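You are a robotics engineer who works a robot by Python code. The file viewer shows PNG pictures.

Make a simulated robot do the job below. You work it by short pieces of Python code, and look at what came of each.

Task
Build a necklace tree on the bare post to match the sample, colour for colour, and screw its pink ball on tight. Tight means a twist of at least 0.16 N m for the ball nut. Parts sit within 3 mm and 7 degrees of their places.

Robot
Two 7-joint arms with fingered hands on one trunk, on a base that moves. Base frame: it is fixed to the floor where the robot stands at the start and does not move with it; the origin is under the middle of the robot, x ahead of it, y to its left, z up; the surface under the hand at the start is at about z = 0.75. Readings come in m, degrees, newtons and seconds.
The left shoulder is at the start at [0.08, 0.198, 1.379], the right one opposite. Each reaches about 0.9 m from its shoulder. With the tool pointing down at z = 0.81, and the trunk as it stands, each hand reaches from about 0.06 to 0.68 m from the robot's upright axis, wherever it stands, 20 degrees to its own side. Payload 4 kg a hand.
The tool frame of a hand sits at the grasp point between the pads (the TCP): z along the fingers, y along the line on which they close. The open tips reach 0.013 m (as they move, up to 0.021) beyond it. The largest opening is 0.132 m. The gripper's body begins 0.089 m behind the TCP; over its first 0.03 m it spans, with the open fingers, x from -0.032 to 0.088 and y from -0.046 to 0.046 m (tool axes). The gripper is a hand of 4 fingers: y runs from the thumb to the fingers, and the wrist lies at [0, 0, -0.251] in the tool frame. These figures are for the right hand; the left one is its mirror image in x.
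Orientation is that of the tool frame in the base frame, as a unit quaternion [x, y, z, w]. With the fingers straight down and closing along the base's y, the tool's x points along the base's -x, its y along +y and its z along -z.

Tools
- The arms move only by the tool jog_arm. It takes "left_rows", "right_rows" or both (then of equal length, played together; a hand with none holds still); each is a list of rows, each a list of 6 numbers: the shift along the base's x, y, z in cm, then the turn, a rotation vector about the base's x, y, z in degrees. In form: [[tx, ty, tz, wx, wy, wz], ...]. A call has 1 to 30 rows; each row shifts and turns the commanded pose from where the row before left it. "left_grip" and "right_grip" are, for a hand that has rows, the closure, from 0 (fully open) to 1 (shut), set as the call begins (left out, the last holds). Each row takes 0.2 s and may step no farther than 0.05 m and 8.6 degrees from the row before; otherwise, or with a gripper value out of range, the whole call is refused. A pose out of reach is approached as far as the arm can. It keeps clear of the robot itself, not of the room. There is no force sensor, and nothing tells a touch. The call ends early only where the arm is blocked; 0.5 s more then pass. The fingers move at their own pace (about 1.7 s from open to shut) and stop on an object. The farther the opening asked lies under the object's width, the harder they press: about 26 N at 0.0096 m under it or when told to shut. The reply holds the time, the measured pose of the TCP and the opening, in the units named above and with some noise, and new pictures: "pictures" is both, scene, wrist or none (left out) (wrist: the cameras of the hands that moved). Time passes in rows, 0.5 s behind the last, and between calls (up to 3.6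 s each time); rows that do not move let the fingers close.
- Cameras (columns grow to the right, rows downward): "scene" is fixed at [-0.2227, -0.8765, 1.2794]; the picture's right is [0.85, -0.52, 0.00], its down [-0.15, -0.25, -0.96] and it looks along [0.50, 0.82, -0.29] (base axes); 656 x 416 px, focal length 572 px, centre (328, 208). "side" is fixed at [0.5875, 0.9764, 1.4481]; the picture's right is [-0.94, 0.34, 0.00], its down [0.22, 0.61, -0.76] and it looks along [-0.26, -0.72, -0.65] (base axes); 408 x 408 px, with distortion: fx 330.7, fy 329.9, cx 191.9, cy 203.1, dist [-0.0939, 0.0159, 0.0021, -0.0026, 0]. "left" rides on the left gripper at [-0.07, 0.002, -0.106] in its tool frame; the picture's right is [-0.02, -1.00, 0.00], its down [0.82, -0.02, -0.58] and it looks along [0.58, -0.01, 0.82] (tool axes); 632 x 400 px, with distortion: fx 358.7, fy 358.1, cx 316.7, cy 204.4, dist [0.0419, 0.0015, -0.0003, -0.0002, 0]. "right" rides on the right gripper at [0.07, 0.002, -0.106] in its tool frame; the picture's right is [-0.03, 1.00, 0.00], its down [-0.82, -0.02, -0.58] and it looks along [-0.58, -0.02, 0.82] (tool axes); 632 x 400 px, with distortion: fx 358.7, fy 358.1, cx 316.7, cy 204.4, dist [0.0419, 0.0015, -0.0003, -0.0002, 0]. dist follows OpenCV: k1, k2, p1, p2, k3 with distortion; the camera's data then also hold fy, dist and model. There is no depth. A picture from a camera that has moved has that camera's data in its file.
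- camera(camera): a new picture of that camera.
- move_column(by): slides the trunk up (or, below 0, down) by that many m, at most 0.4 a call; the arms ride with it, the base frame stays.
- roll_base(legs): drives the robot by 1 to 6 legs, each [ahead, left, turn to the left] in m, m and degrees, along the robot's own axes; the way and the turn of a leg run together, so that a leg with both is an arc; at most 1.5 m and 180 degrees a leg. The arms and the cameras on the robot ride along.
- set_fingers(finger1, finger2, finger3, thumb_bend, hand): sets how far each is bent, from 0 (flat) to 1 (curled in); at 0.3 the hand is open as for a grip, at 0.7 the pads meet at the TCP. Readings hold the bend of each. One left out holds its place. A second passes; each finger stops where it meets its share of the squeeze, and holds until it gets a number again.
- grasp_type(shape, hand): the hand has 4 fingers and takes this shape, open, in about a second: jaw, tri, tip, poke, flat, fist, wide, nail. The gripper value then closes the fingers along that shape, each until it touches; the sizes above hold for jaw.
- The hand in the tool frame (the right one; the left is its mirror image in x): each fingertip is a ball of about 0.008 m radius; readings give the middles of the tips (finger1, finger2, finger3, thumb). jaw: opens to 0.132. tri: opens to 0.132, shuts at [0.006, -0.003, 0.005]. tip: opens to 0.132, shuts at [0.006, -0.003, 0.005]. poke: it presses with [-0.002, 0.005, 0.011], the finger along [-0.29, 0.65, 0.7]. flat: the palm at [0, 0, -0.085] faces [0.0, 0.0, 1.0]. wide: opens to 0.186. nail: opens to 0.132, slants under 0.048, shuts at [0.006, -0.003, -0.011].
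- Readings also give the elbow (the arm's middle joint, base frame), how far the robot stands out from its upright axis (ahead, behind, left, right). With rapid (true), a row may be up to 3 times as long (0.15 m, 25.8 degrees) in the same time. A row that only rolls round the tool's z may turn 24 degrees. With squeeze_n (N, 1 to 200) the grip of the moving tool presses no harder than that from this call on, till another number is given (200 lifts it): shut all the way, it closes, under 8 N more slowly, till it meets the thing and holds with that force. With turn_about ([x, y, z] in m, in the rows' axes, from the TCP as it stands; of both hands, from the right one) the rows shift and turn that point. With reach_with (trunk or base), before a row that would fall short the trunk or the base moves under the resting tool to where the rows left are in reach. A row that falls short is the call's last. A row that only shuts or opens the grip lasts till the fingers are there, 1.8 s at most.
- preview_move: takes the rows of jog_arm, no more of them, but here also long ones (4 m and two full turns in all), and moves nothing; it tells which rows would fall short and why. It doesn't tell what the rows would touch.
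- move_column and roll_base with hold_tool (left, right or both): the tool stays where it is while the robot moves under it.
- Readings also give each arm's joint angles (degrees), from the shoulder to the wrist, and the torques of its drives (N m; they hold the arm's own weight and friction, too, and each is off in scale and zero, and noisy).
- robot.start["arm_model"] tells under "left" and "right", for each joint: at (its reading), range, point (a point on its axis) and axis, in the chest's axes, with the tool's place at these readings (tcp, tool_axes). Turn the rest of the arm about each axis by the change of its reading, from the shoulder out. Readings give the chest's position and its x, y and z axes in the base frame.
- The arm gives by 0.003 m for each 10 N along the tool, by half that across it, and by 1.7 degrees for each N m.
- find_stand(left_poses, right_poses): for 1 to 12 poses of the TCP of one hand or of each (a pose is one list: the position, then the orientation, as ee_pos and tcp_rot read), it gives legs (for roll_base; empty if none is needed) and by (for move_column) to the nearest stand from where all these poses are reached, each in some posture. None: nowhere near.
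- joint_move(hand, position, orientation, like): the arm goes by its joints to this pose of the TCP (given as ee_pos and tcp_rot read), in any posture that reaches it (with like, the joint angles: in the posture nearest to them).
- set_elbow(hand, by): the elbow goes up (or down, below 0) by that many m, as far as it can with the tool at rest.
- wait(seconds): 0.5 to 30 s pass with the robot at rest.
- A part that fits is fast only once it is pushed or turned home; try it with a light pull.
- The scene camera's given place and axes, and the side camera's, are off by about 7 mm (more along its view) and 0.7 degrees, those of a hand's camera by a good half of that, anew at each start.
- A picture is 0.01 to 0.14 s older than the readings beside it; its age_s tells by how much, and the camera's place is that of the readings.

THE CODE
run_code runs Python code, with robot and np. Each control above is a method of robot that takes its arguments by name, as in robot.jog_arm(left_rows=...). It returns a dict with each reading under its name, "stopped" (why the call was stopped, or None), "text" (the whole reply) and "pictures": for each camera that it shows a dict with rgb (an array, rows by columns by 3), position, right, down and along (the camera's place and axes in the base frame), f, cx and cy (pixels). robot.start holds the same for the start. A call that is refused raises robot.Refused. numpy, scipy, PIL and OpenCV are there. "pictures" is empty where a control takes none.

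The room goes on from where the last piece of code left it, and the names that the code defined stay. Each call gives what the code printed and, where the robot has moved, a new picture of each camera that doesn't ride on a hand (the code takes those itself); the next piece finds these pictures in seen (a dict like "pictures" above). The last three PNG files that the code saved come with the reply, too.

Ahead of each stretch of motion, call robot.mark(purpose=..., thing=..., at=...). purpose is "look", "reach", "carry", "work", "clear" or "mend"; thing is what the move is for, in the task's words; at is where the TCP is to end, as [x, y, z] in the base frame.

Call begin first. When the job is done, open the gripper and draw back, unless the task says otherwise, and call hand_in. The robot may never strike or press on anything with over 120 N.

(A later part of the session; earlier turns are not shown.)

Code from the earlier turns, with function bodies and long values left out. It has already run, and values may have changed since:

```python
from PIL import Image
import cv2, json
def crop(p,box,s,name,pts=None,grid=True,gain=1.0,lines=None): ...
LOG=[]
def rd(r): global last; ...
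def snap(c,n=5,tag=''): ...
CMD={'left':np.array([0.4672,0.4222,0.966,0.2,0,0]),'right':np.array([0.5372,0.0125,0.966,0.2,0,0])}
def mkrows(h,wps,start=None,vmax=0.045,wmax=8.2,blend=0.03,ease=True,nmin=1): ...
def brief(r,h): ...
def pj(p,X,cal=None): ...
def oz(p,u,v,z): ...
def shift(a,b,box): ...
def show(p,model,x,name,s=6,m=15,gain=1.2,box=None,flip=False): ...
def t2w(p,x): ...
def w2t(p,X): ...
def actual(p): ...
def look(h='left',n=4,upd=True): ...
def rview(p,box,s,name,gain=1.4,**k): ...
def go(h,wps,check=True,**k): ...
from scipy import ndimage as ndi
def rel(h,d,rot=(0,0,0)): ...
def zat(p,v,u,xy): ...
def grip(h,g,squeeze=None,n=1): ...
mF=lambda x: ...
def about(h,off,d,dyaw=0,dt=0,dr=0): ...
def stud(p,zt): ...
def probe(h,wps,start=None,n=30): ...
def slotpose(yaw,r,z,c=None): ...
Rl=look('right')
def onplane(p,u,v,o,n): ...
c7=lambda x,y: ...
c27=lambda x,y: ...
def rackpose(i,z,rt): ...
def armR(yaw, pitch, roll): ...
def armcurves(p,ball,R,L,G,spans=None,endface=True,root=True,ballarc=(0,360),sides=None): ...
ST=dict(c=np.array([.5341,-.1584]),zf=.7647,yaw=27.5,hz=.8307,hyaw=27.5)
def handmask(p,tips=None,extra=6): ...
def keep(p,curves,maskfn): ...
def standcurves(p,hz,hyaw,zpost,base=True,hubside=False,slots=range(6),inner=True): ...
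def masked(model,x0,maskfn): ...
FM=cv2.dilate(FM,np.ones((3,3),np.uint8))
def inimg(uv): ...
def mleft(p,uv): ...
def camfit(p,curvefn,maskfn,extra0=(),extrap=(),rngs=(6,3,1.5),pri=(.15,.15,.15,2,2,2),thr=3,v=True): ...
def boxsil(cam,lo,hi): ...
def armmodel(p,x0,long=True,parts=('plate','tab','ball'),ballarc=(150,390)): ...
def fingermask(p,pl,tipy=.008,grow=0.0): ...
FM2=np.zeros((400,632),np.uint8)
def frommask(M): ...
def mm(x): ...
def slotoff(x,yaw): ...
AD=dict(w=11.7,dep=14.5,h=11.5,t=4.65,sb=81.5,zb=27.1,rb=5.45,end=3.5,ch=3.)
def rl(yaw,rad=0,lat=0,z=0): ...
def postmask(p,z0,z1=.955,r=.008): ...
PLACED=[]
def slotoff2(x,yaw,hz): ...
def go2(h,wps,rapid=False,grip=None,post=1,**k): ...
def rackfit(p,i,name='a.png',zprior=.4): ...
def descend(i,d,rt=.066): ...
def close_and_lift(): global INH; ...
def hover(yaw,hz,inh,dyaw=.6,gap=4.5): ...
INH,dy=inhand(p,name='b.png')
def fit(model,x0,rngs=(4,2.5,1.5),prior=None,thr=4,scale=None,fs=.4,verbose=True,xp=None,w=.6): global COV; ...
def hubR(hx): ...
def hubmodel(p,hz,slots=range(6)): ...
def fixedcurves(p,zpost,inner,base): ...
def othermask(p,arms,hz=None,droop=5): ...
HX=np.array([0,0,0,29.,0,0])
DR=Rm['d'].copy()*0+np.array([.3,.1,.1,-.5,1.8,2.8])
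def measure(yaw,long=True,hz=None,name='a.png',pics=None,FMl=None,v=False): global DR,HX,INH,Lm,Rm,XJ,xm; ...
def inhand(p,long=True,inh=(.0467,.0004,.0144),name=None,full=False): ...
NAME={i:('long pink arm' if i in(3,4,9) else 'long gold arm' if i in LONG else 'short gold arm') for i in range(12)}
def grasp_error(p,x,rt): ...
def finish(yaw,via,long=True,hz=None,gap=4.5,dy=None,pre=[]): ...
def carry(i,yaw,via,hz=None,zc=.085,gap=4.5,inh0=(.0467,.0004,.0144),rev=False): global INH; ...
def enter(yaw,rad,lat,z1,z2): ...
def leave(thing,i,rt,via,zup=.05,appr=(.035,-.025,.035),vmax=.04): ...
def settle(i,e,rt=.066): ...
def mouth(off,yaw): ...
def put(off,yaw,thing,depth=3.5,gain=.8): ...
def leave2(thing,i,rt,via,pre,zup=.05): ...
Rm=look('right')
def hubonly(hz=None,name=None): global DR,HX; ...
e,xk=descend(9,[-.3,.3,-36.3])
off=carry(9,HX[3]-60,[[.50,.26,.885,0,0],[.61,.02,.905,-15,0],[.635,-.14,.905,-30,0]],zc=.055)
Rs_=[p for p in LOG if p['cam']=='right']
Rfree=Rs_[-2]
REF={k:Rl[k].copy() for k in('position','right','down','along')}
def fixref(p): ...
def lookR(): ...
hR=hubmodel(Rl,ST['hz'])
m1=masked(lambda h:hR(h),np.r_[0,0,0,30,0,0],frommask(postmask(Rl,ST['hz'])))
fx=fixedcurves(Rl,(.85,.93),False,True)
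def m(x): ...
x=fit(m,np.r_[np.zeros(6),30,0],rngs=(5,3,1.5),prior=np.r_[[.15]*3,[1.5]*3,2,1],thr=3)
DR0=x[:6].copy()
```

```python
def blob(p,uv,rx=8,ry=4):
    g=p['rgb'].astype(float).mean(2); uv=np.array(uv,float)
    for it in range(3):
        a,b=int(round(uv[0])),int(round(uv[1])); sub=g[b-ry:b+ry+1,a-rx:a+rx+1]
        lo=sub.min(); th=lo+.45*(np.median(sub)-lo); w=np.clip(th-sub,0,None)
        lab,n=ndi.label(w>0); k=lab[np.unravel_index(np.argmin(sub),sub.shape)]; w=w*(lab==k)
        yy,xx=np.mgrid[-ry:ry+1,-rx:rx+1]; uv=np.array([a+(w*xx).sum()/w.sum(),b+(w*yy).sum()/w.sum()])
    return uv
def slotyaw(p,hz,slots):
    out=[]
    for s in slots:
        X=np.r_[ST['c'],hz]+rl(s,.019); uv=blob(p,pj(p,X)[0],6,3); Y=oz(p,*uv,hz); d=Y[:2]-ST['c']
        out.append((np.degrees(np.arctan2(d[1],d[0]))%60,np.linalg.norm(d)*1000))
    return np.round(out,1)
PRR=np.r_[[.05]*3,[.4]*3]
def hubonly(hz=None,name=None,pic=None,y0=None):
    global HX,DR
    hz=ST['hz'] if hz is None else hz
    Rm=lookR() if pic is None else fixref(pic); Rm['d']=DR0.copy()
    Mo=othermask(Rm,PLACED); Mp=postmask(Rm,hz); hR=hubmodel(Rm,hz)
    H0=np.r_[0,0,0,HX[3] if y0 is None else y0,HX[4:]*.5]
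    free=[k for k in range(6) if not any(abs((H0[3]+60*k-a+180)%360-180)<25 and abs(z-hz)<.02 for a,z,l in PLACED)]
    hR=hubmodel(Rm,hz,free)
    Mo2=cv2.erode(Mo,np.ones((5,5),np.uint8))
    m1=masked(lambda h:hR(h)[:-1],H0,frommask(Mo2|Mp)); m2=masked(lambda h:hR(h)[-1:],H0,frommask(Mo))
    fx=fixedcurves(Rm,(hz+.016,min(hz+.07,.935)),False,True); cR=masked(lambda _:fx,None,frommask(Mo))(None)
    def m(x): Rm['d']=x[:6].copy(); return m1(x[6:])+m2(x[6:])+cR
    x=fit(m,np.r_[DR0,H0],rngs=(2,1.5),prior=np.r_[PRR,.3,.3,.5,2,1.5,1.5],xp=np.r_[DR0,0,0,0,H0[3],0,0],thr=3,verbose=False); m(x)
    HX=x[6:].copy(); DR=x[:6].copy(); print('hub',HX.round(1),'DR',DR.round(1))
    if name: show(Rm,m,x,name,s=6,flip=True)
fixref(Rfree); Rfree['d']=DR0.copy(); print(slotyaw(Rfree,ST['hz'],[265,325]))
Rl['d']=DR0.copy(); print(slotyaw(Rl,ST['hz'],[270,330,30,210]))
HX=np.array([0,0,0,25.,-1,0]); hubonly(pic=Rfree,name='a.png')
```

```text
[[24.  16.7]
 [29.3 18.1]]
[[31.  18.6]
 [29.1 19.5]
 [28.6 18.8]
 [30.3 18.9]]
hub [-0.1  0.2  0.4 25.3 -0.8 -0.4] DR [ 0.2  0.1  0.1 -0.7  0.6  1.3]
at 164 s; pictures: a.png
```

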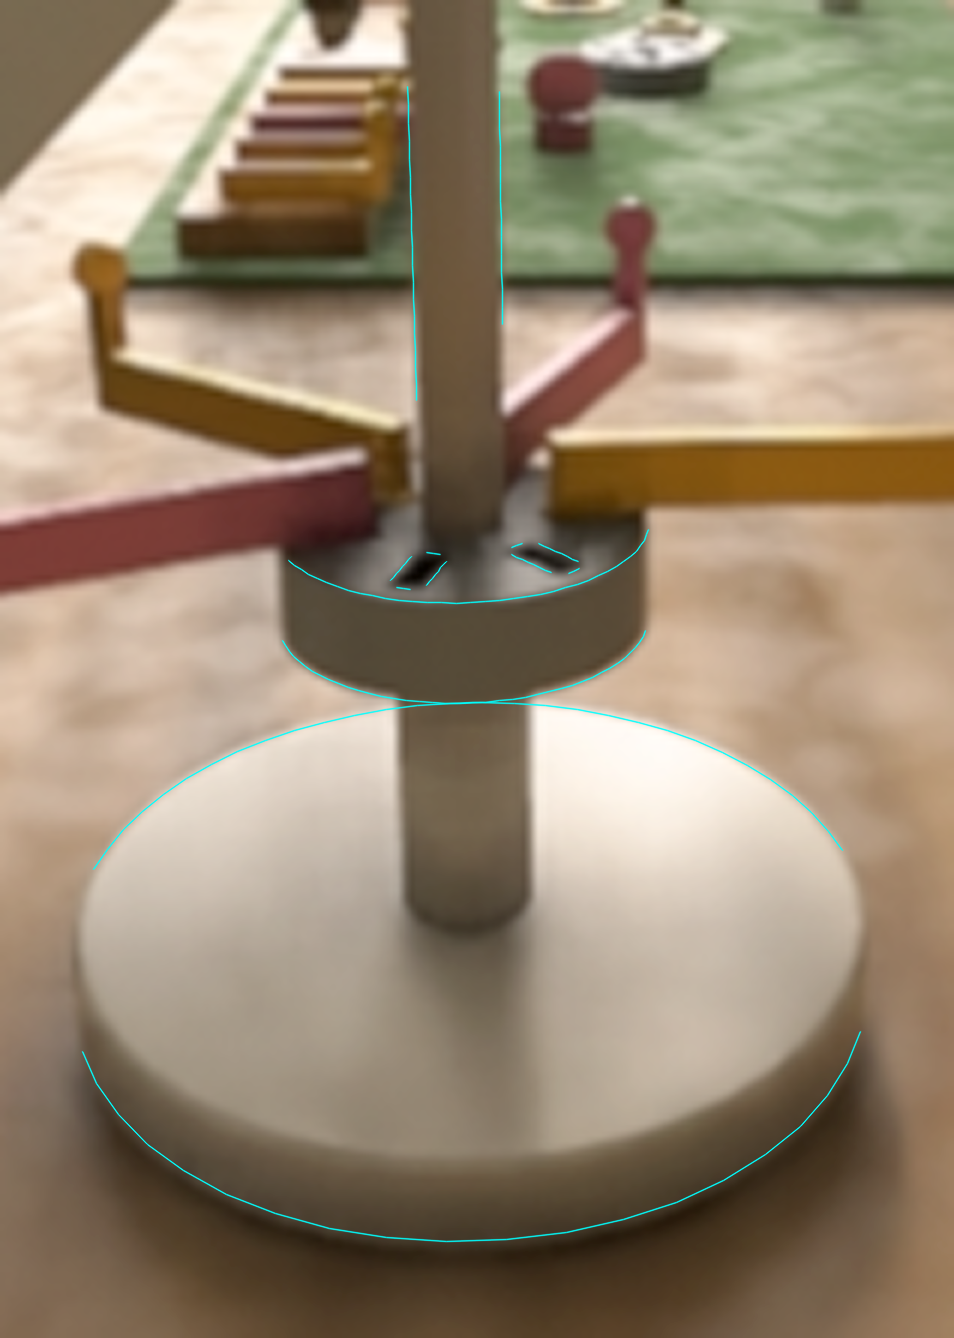

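```python
def measure(yaw,long=True,hz=None,name='a.png',pics=None,FMl=None,v=False,touch=False):
    global INH,Lm,Rm,xm,HX,DR,XJ
    hz=ST['hz'] if hz is None else hz
    Lm,Rm=(look(),lookR()) if pics is None else pics
    Rm['d']=DR0.copy();Lm['d']=np.zeros(6)
    inh,dy,px=inhand(Lm,long,INH,full=True); INH=inh
    xo=np.r_[t2w(Lm,inh)*1000,actual(Lm)[3]+dy,0,0]
    held=othermask(Rm,[(yaw,xo[2]/1000,long)],droop=0)
    tabm=np.zeros_like(held); Rr=armR(yaw,0,0)
    C=np.array([[a,b,c] for a in(-7,7) for b in(-3,3) for c in(-min(15.5,xo[2]-hz*1000),0)])@Rr.T+xo[:3]
    cv2.fillConvexPoly(tabm,cv2.convexHull(pj(Rm,C/1000).round().astype(np.int32)),1); tabm=cv2.dilate(tabm,np.ones((3,3),np.uint8))
    PL=[(HX[3]+60*np.round((a-HX[3])/60) if abs(z-hz)<.02 else a,z,l) for a,z,l in PLACED]
    same=[q for q in PL if abs(q[1]-hz)<.02]
    front=[q for q in same if np.cos(np.radians(q[0]-285))>np.cos(np.radians(yaw-285))]
    Mf=fingermask(Rm,Lm); Mo=othermask(Rm,PL); Mp=postmask(Rm,hz); Mo2=cv2.erode(othermask(Rm,same),np.ones((5,5),np.uint8))
    MoL=cv2.erode(othermask(Lm,same),np.ones((5,5),np.uint8)); MpL=postmask(Lm,hz,min(hz+.1,.955),.0075); FMl=FM if FMl is None else FMl
    fixR=fixedcurves(Rm,(hz+.016,min(hz+.07,.935)),False,True); fixL=fixedcurves(Lm,(hz+.016,min(hz+.095,.935)),True,False)
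    free=[k for k in range(6) if not any(abs((HX[3]+60*k-a+180)%360-180)<25 for a,z,l in same)]
    hR=hubmodel(Rm,hz,free); hL=hubmodel(Lm,hz,free)
    sub=lambda mod,x0,M:masked(mod,x0,frommask(M))
    m1=sub(lambda h:hR(h)[:-1],HX,Mf|Mo2|held|tabm|Mp); m2=sub(lambda h:hR(h)[-1:],HX,Mf|Mo2|held); mhR=lambda h:m1(h)+m2(h)
    mhL=sub(lambda h:hL(h)[:-1],HX,FMl|MoL|MpL)
    cR=sub(lambda _:fixR,None,Mf|Mo|held|tabm)(None); cL=sub(lambda _:fixL,None,FMl)(None) if fixL else []
    def stage(x):
        Lm['d']=x[:6].copy(); Rm['d']=x[6:12].copy(); return mhL(x[12:18])+cL+mhR(x[12:18])+cR
    k=2.5 if touch else 1
    pri=np.r_[[.12]*3,[1.3]*3,PRR,.2*k,.2*k,.25,.6*k,.5*k,.5*k]
    xp=np.r_[np.zeros(6),DR0,HX]
    def stageL(x): Lm['d']=x.copy(); return mhL(HX)+cL
    d=fit(stageL,np.zeros(6),rngs=(5,3),prior=pri[:6],thr=3,verbose=False)
    x=np.r_[d,DR0,HX]; stage(x)
    a0=np.r_[t2w(Lm,inh)*1000,actual(Lm)[3]+dy,0,0]
    behind=np.cos(np.radians(yaw-285))<-.5
    inside=a0[2]-hz*1000<AD['dep']-1
    aL=sub(armmodel(Lm,a0,long,parts=('plate','ball'),ballarc=(160,380)),a0,FM2)
    MR_=fingermask(Rm,Lm)|othermask(Rm,front)|(Mp if behind else 0)
    aR=sub(armmodel(Rm,a0,long,parts=('plate',) if inside else ('plate','tab')),a0,MR_)
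    toward=np.cos(np.radians(yaw-285))>.6
    aR2=armmodel(Rm,a0,long,parts=('ball',),ballarc=(0,360)) if toward else (lambda x:[])
    if toward:
        em=armmodel(Rm,a0,long,parts=('plate',)); sbb=AD['sb']-(0 if long else 33)
        def isend(j): 
            q=(em(a0)[j][1]*1000-a0[:3])@armR(*a0[3:]); return q[:,0].min()>sbb
        js=[j for j in range(len(em(a0))) if isend(j)]; b_=aR2; aR2=lambda x:b_(x)+[em(x)[j] for j in js]
    def allm(x):
        s=stage(x[:18]); return s+aL(x[18:])+aR(x[18:])+aR2(x[18:])
    x=fit(allm,np.r_[x,a0],rngs=(2.5,2,1.5),prior=np.r_[pri,3,3,3,2,.7,.5],xp=np.r_[xp,a0],thr=3,verbose=v); cur=allm(x)
    XJ=x; HX=x[12:18].copy(); DR=x[6:12].copy(); xm=x[18:]; INH=w2t(Lm,xm[:3]/1000)
    def offs(x):
        hx=x[12:18]; sy=hx[3]+60*np.round((yaw-hx[3])/60); Rs=hubR(hx)@armR(sy,0,0)
        o=np.r_[ST['c'],hz]*1000+hx[:3]+Rs@[19,0,0]
        return (x[18:21]+armR(*x[21:24])@[0,0,-AD['dep']]-o)@Rs,sy
    off,sy=offs(x); J=np.array([(offs(x+1e-3*e)[0]-off)/1e-3 for e in np.eye(len(x))]).T
    print('hub',HX.round(1),'slot yaw %.1f arm ypr'%sy,xm[3:].round(1),'dL',x[:6].round(1),'dR',(DR-DR0).round(1),'inhand',(INH*1000).round(1))
    print('OFF rad,lat,z',off.round(2),'+-',np.sqrt(np.diag(J@COV@J.T)).round(2))
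    a=show(Lm,lambda _:cur,None,None,s=3,box=(230,40,420,380),gain=1.4)
    uv=pj(Rm,[*ST['c'],hz+.008])[0].astype(int)
    b=show(Rm,lambda _:cur,None,None,s=6,box=(uv[0]-95,uv[1]-85,uv[0]+70,uv[1]+85),flip=True,gain=1.4) if toward else show(Rm,lambda _:cur,None,None,s=10,box=(uv[0]-46,uv[1]-42,uv[0]+46,uv[1]+60),flip=True,gain=1.4)
    H=max(a.shape[0],b.shape[0]); pad=lambda i:np.pad(i,((0,H-i.shape[0]),(0,0),(0,0)))
    if name: Image.fromarray(np.hstack([pad(a),pad(b)])).save(name)
    return off
robot.mark(purpose="carry",thing="long pink arm to its slot in the hub",at=[.588,-.196,.848])
hv=hover(HX[3]-60,ST['hz']+.0008,INH,.2,4.5); print(hv,CMD['left'])
r=go('left',[hv],vmax=.005,wmax=4,post=1)
off=measure(HX[3]+300)
```

```text
[  0.5885  -0.196    0.8676 -34.8933   0.       0.    ] [  0.579   -0.2076   0.8675 -47.4535   0.       0.    ]
left t 165.6 pos [0.5893, -0.1957, 0.8671] cmd [  0.5885  -0.196    0.8676 -34.8933   0.       0.    ] w 0.0036 q [-28.5, 9.9, 60.5, 14.2, 31.6, -102.0, 115.3] stop None
hub [-0.1  0.3  0.5 25.4 -0.8 -0.7] slot yaw 325.4 arm ypr [-34.8  -0.6  -1.4] dL [-0.  -0.1 -0.   0.2  1.  -0.5] dR [ 0.1  0.  -0.  -0.  -0.3  0.5] inhand [47.7 -0.3 16. ]
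OFF rad,lat,z [-0.31 -1.42  4.58] +- [0.25 0.22 0.24]
at 166 s; pictures: scene, side, a.png
```

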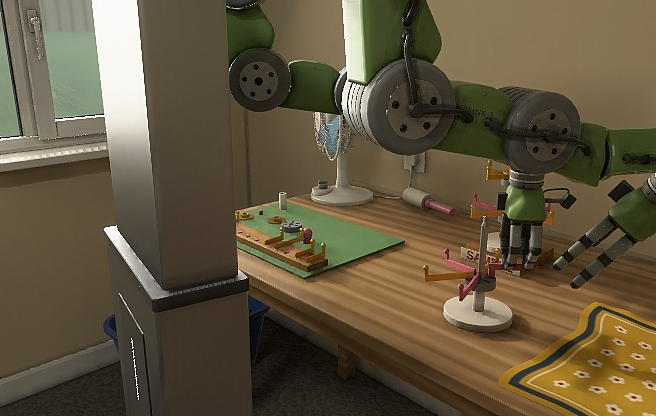

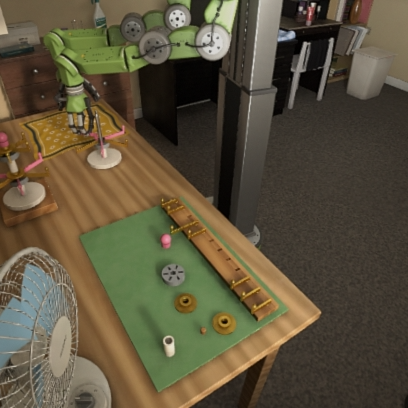

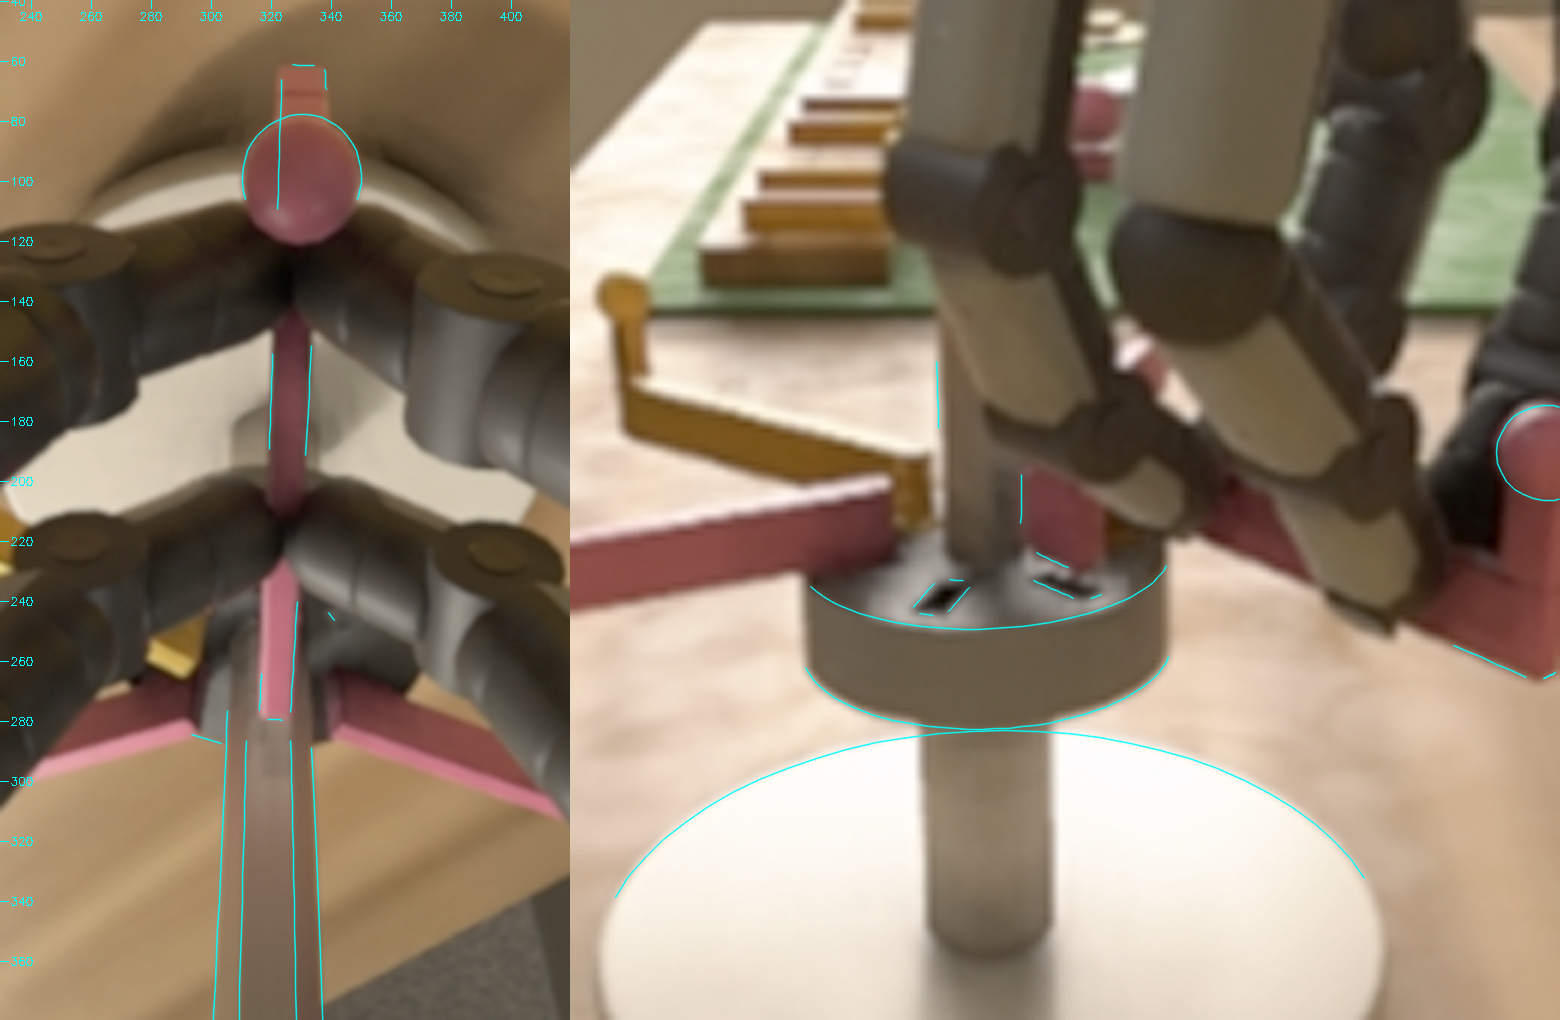

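```python
import inspect
put(off,325.4,'long pink arm')
off=measure(325.4,touch=True)
```

```text
at mouth [-0.38 -1.4   0.  ]
left t 167.1 pos [0.5904, -0.1957, 0.8582] cmd [  0.5894  -0.1953   0.8596 -34.8933   0.       0.    ] w 0.0036 q [-28.4, 10.7, 58.8, 14.1, 30.9, -100.6, 114.5] stop None
hub [ 0.1  0.4  0.6 25.5 -0.6  0.1] slot yaw 325.5 arm ypr [-34.9  -0.7  -1.3] dL [ 0.  -0.1 -0.   1.6  0.7 -0.5] dR [ 0.   0.  -0.   0.  -0.2  0.5] inhand [47.6 -0.2 15.8]
OFF rad,lat,z [-0.44 -0.08 -3.06] +- [0.33 0.3  0.37]
at 167 s; pictures: scene, side, a.png
```

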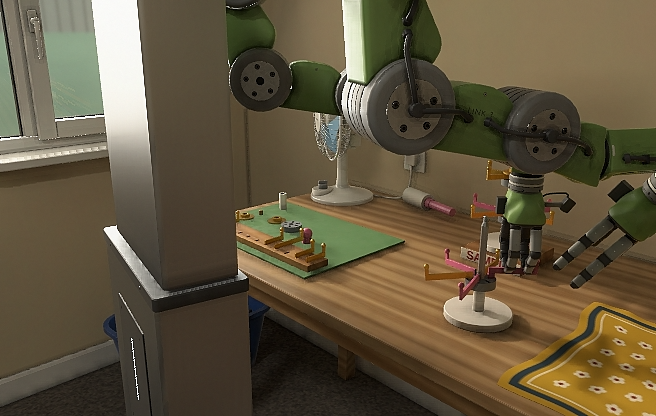

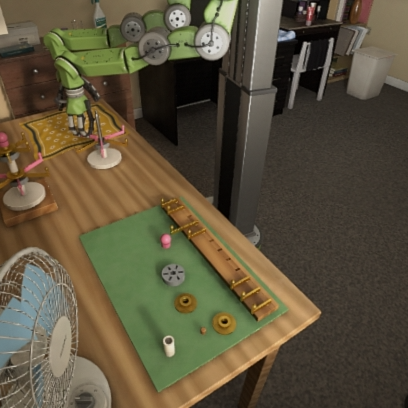

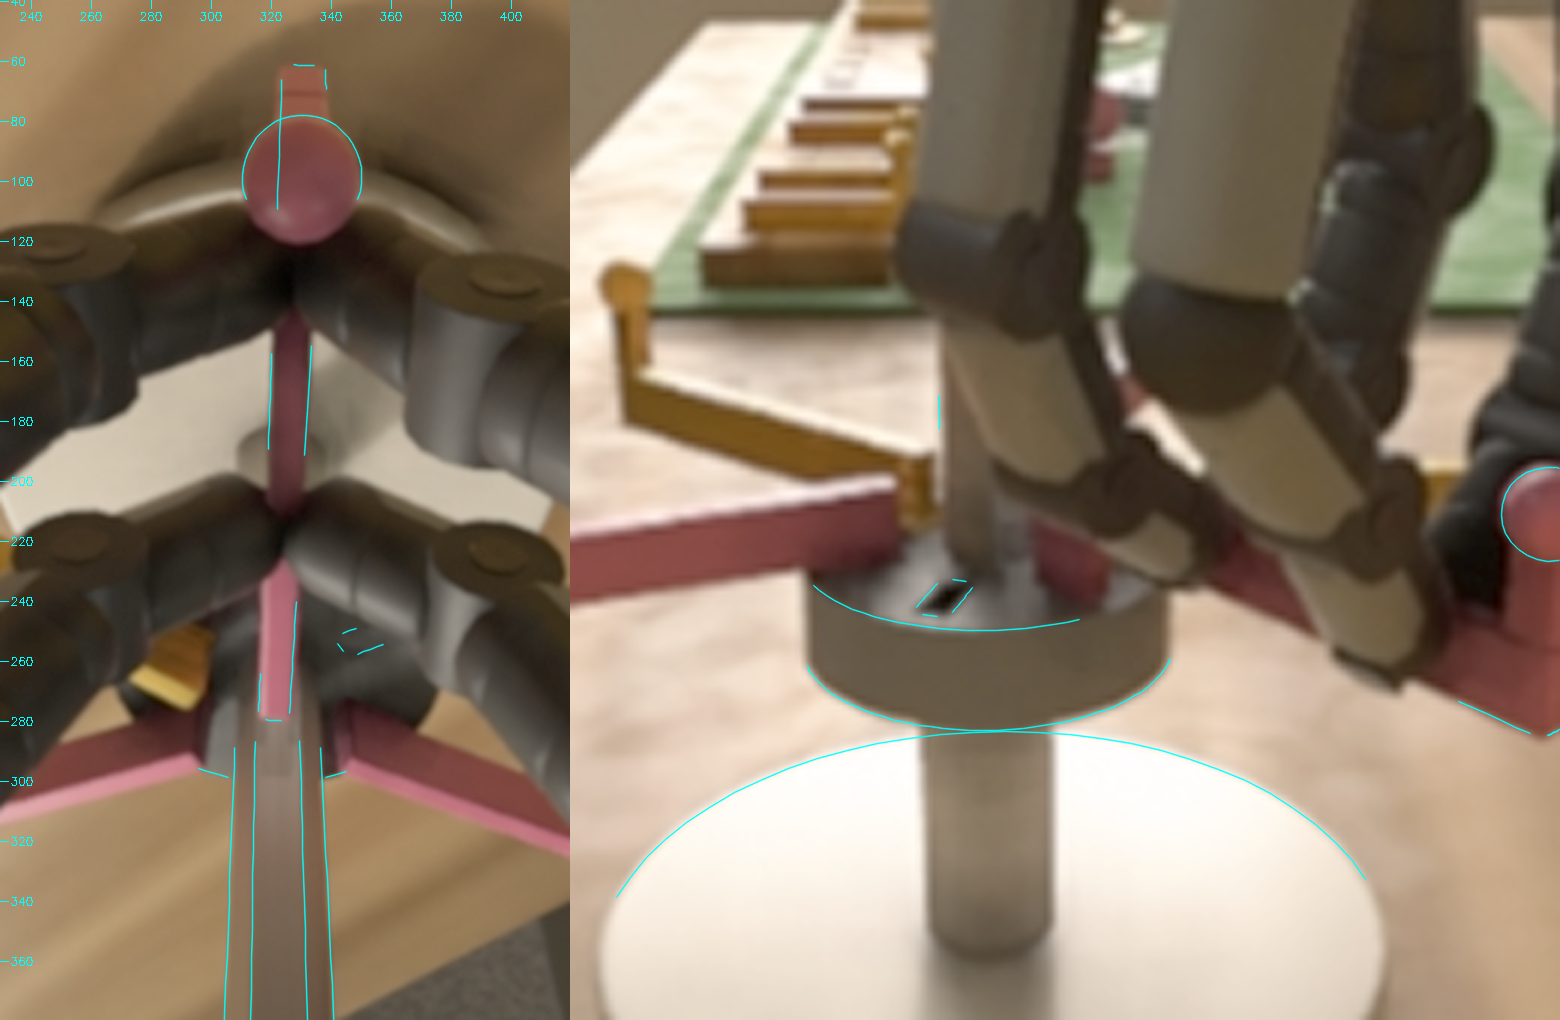

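```python
r=go('left',[rel('left',rl(325.4,0,0,-(15.5+off[2])))],vmax=.004,post=1)
off=measure(325.4,touch=True)
```

```text
left t 168.5 pos [0.5906, -0.1948, 0.8465] cmd [  0.5894  -0.1953   0.8471 -34.8933   0.       0.    ] w 0.0038 q [-28.4, 11.5, 56.4, 14.1, 30.0, -98.5, 113.5] stop None
hub [ 0.6  0.3  0.5 25.7  0.8  0.9] slot yaw 325.7 arm ypr [-34.8  -0.2  -1.4] dL [-0.  -0.1  0.  -0.2 -0.1  1.3] dR [ 0.   0.  -0.   0.1  0.   0.3] inhand [47.3 -0.3 15. ]
OFF rad,lat,z [ -0.78  -0.38 -15.37] +- [0.49 0.3  0.33]
at 169 s; pictures: scene, side, a.png
```

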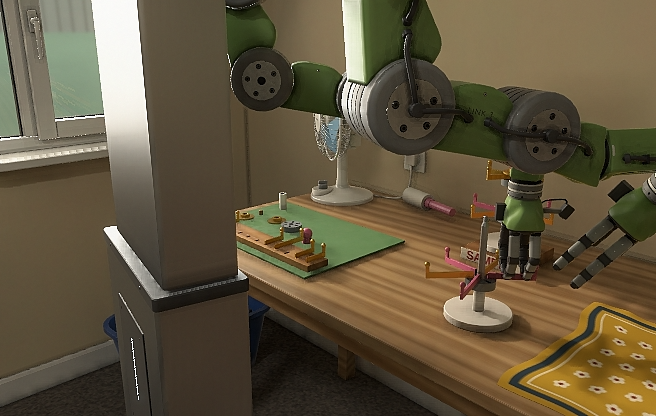

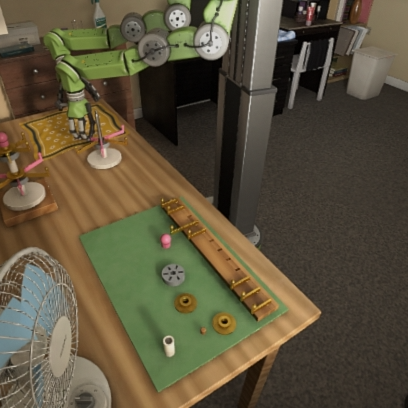

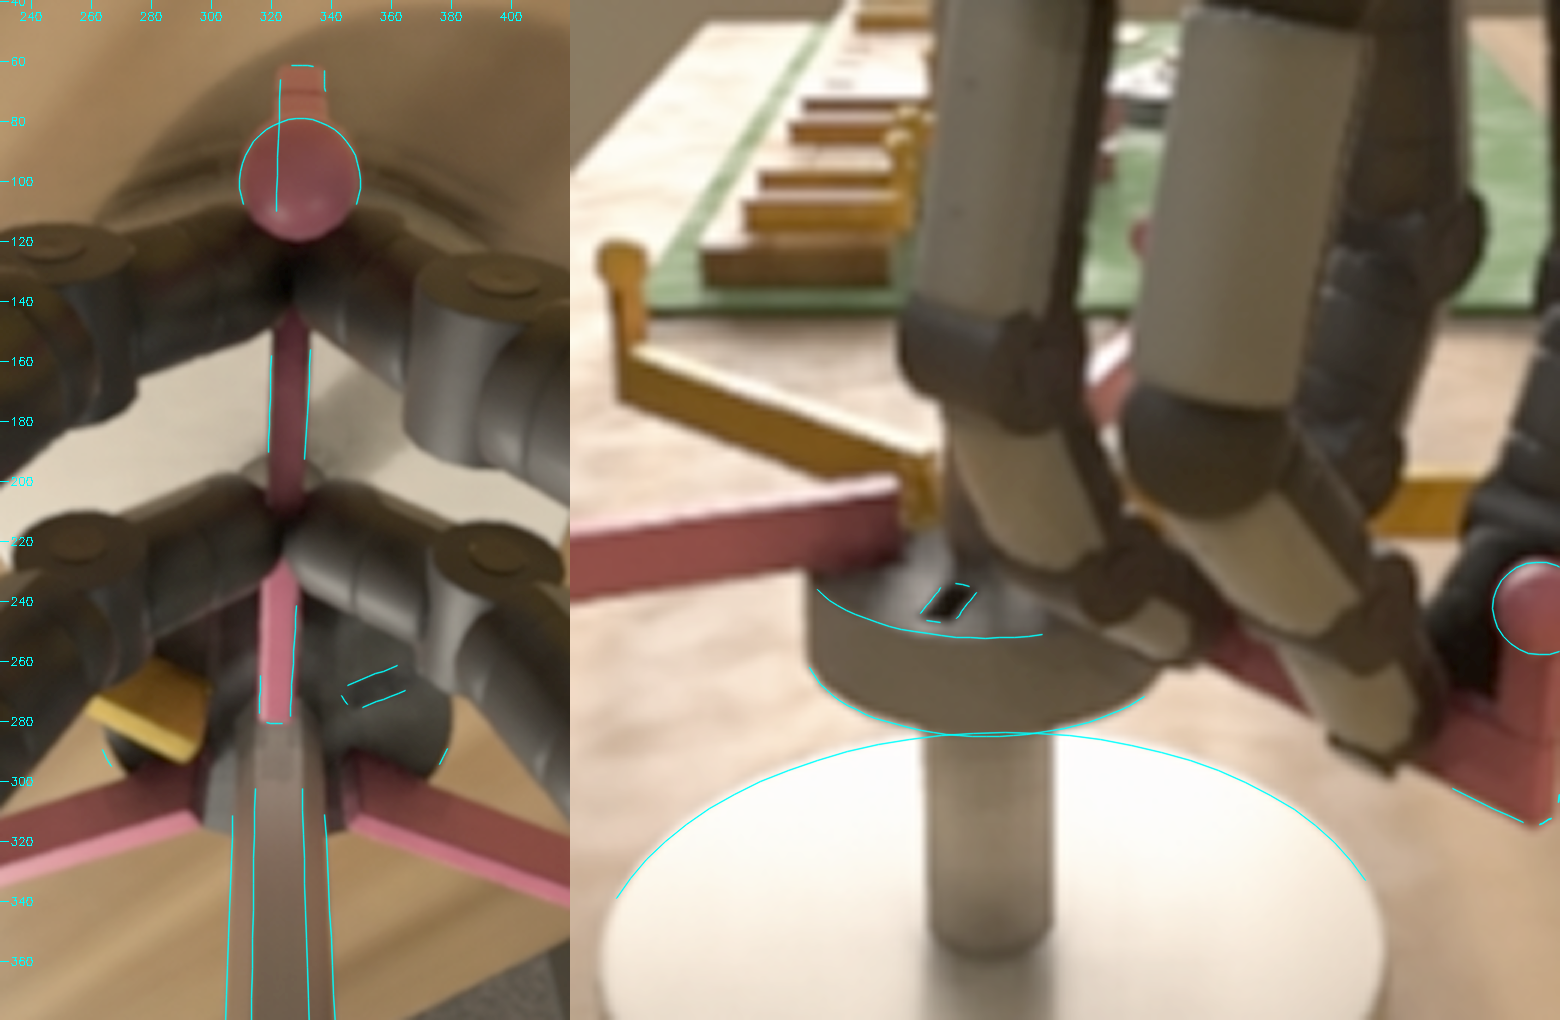

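```python
PLACED.append((325.4,ST['hz'],True))
via=[[.612,-.16,.90,-28,0],[.60,-.02,.90,-15,0],[.555,.12,.885,-5,0]]; pre=[.475,.32,.845,9,0]
print(probe('left',[CMD['left']+[0,0,.05,0,0,0]]+via+[pre,rackpose(8,.828,.066),rackpose(8,.79,.066)]))
e=leave2('long pink arm',8,.066,via,pre)
```

```text
(17, 'every row is in reach')
grip 0.0178 jaw [[-0.0176, 0.0173, 0.0046], [0.017, 0.0171, 0.0046], [0.0182, -0.0164, 0.0045], [-0.0185, -0.0166, 0.0055]] None
22 rows
left t 176.6 pos [0.3815, 0.3303, 0.8273] cmd [ 0.3806  0.33    0.828  11.7     0.      0.    ] w 0.018 q [50.6, -28.9, 78.6, 34.2, 30.8, -100.9, 82.2] stop None
fit [333.78 320.62 774.24  11.94  -0.01  -0.04] 
 sd [0.11 0.07 0.38 0.06 0.09 0.09] n 115 med 0.25 inl 0.71
to grasp [ -0.86   0.72 -36.57] yaw 0.17
at 177 s; pictures: scene, side, a.png
```

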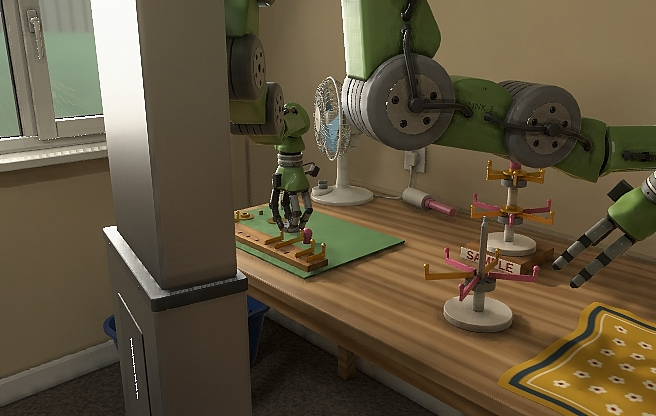

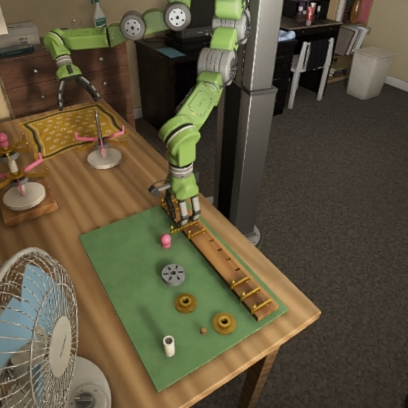

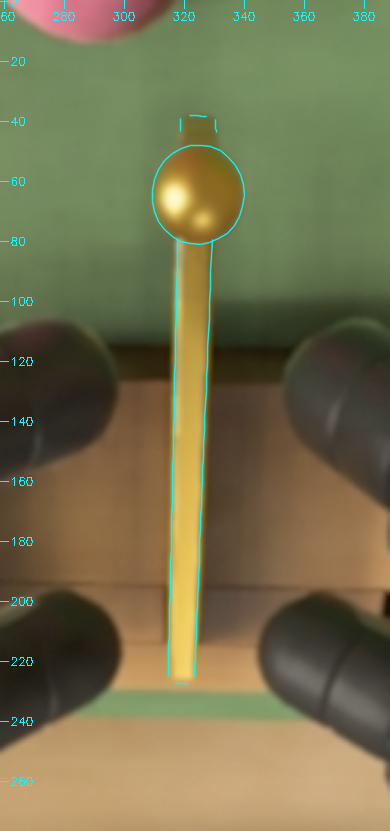

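```python
e,x=descend(8,e); settle(8,e)
print(probe('left',[CMD['left']+[0,0,.085,0,0,0],[.48,.35,.89,0,0],[.555,.12,.90,-25,0],[.615,-.05,.905,-55,0],[.62,-.19,.905,-80,0],hover(265.6,ST['hz']+.03,np.array([.0467,.0004,.0144]))-[0,0,0,360,0,0]]))
print(hover(265.6-360,ST['hz'],np.array([.0467,.0004,.0144])))
```

```text
left t 177.8 pos [0.3797, 0.3305, 0.7911] cmd [ 0.3797  0.3308  0.7914 11.7     0.      0.    ] w 0.018 q [50.8, -24.6, 71.8, 31.9, 28.2, -94.7, 79.4] stop None
fit [333.2  320.42 773.68  12.08   0.06   0.  ] 
 sd [0.11 0.06 0.19 0.06 0.08 0.08] n 116 med 0.22 inl 0.84
grasp err rad,lat,z [-1.03 -0.45 -1.64]
nudge
fit [333.52 320.67 773.08  11.96   0.05  -0.02] 
 sd [0.1  0.06 0.18 0.05 0.08 0.08] n 116 med 0.21 inl 0.87
grasp err rad,lat,z [ 0.31 -0.14 -0.53]
(19, 'every row is in reach')
[  0.5282  -0.2238   0.8655 -95.       0.       0.    ]
at 178 s; pictures: scene, side, a.png
```

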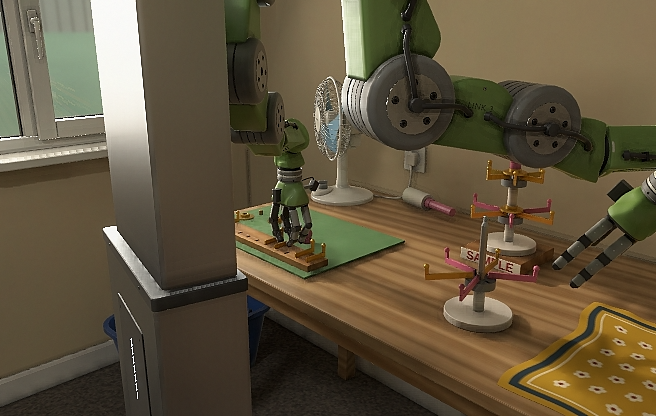

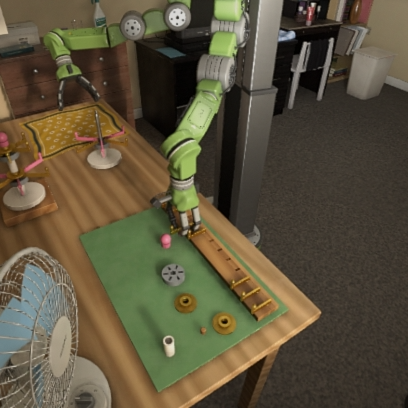

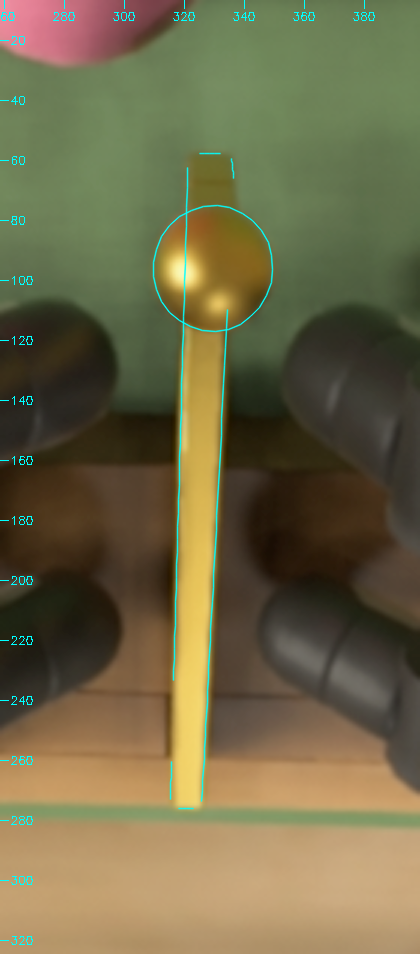

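```python
via=[[.48,.34,.89,0,0],[.55,.12,.905,-25,0],[.46,-.10,.912,-60,0],[.465,-.215,.912,-82,0]]
print(probe('left',[CMD['left']+[0,0,.085,0,0,0]]+via+[hover(265.6-360,ST['hz']+.03,np.array([.0467,.0004,.0144]))]))
off=carry(8,265.6-360,via)
```

```text
(19, 'every row is in reach')
grip 0.0011 jaw [[-0.0182, 0.0083, 0.005], [0.0181, 0.0087, 0.0045], [0.0182, -0.0057, 0.0056], [-0.0187, -0.0061, 0.004]] None
in hand [46.6  2.1 15.7] -0.08
left t 186.0 pos [0.5259, -0.2228, 0.8816] cmd [  0.527   -0.2236   0.8826 -94.324    0.       0.    ] w 0.0005 q [-35.3, -4.3, 70.3, 23.5, 34.7, -108.7, 66.0] stop None
left t 187.3 pos [0.5271, -0.2239, 0.8657] cmd [  0.527   -0.2236   0.8666 -94.324    0.       0.    ] w 0.0005 q [-35.3, -3.3, 67.4, 23.4, 33.3, -105.7, 64.5] stop None
hub [ 0.3  0.2  0.5 25.7  1.   0.4] slot yaw 265.7 arm ypr [-93.7   0.1  -0.4] dL [-0.   0.  -0.1  0.4  0.6 -0.8] dR [ 0.  -0.   0.   0.1 -0.1  0.3] inhand [46.6  1.5 15.8]
OFF rad,lat,z [ 1.12 -2.41  5.34] +- [0.4  0.29 0.36]
at 187 s; pictures: scene, side, a.png
```

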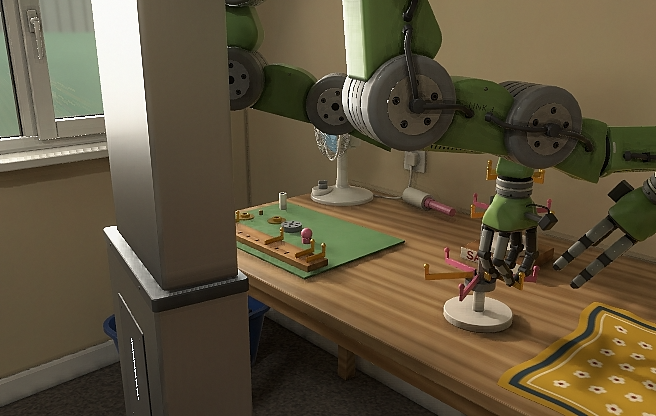

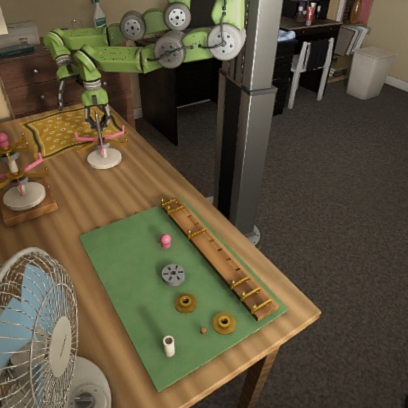

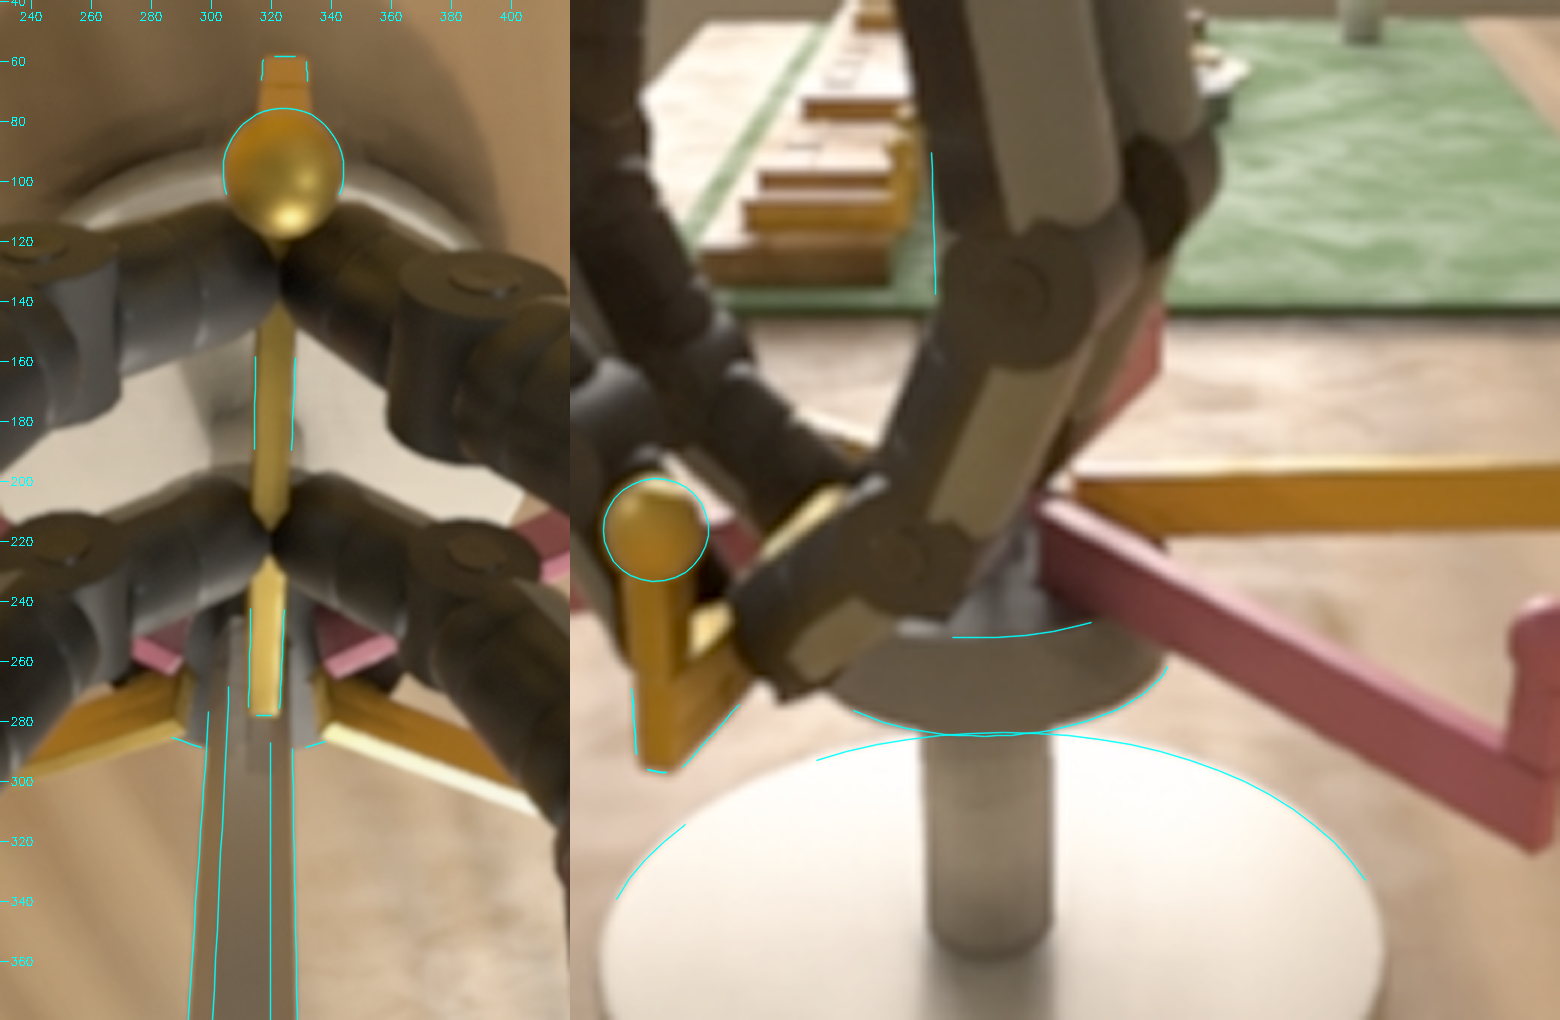

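```python
put(off,265.7,'long gold arm',gain=.85)
off=measure(265.7,touch=True)
```

```text
at mouth [ 1.21 -2.37  0.  ]
left t 188.8 pos [0.53, -0.2237, 0.858] cmd [  0.5291  -0.2227   0.8578 -94.324    0.       0.    ] w 0.0005 q [-35.0, -2.2, 65.5, 23.1, 32.6, -104.2, 63.5] stop None
hub [-0.3  0.2  0.6 25.7  1.1  0.2] slot yaw 265.7 arm ypr [-93.8   0.1  -0.5] dL [-0.   0.1 -0.1  1.4  0.6 -1.6] dR [ 0.   0.   0.   0.2 -0.1  0.2] inhand [46.4  1.5 15.7]
OFF rad,lat,z [ 0.41  0.71 -2.67] +- [0.51 0.58 0.45]
at 189 s; pictures: scene, side, a.png
```

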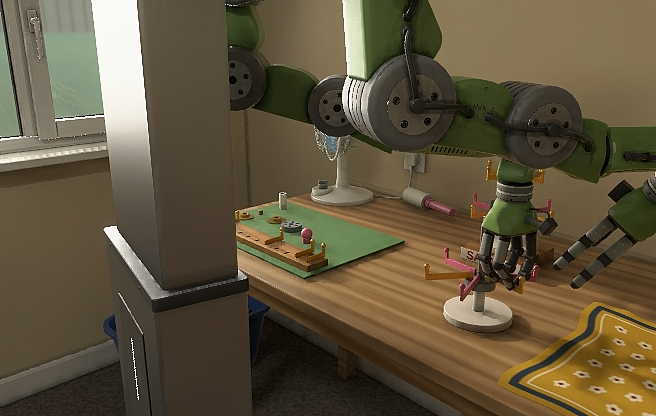

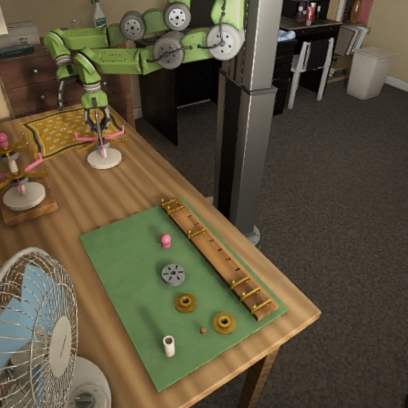

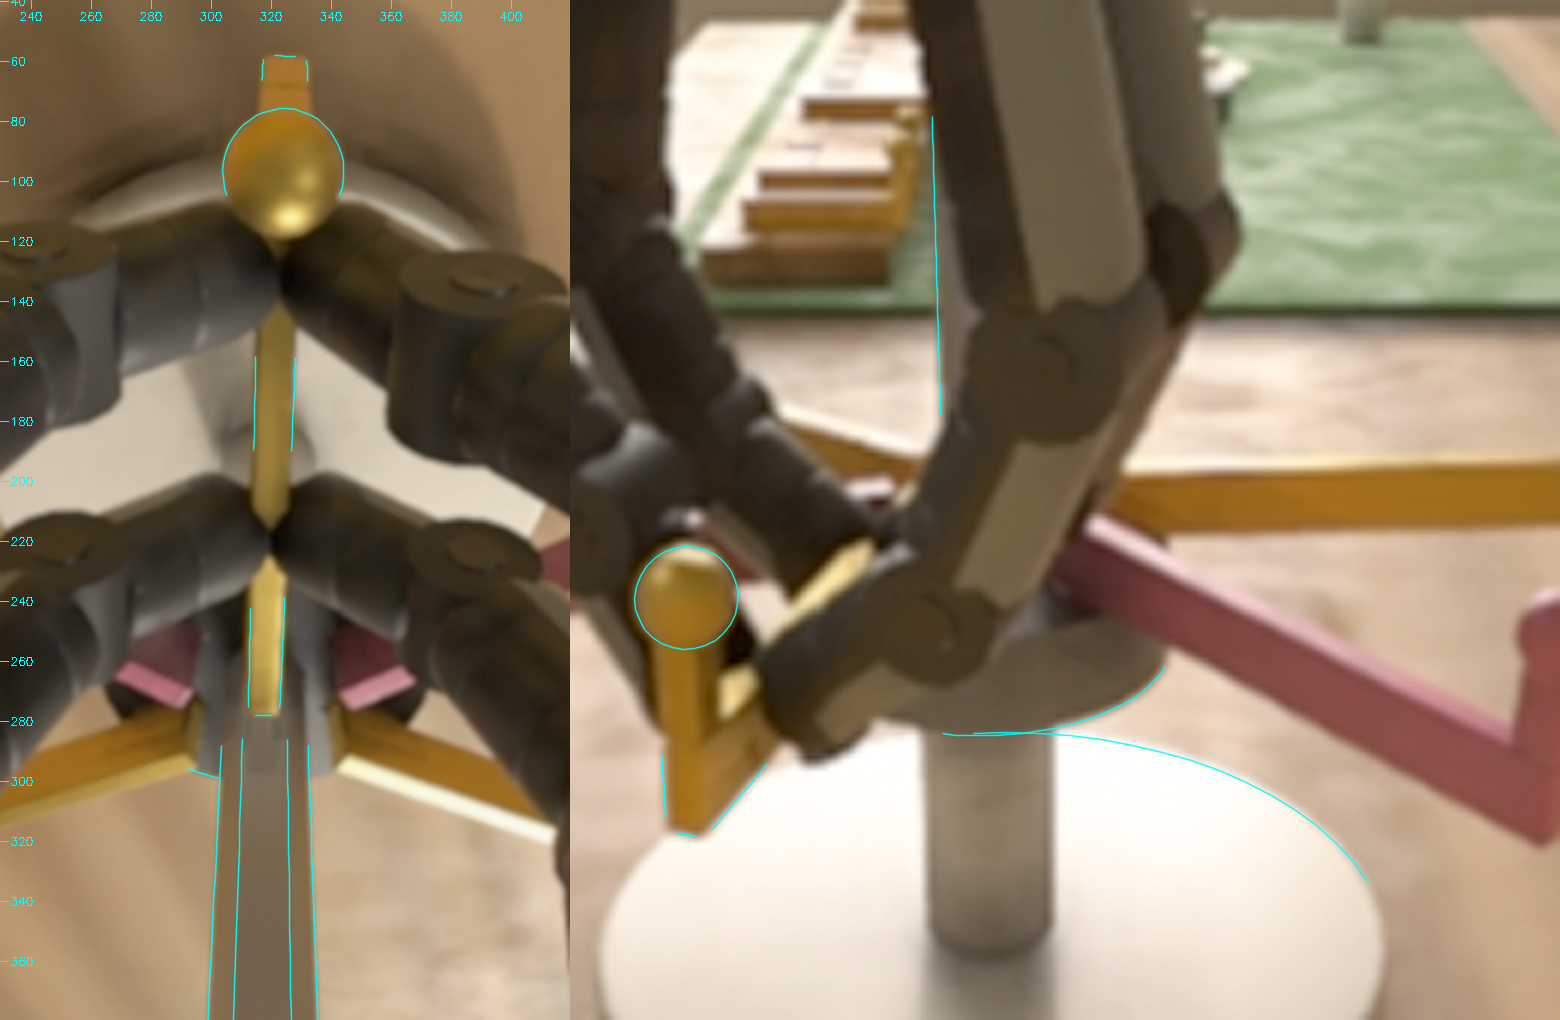

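```python
r=go('left',[rel('left',rl(265.7,0,-.2,-(15.3+off[2])))],vmax=.004,post=1)
off=measure(265.7,touch=True)
```

```text
left t 190.3 pos [0.5288, -0.2243, 0.8468] cmd [  0.5289  -0.2227   0.8452 -94.324    0.       0.    ] w 0.0005 q [-35.2, -1.3, 63.4, 22.9, 31.5, -102.2, 62.8] stop None
hub [-0.2 -0.   0.6 25.7  1.2 -0.4] slot yaw 265.7 arm ypr [-94.   -0.5   0. ] dL [-0.   0.1 -0.1  0.5  1.  -1. ] dR [0.  0.  0.  0.2 0.1 0.2] inhand [46.6  1.8 15.2]
OFF rad,lat,z [  1.13   0.26 -13.3 ] +- [0.64 0.55 0.53]
at 190 s; pictures: scene, side, a.png
```

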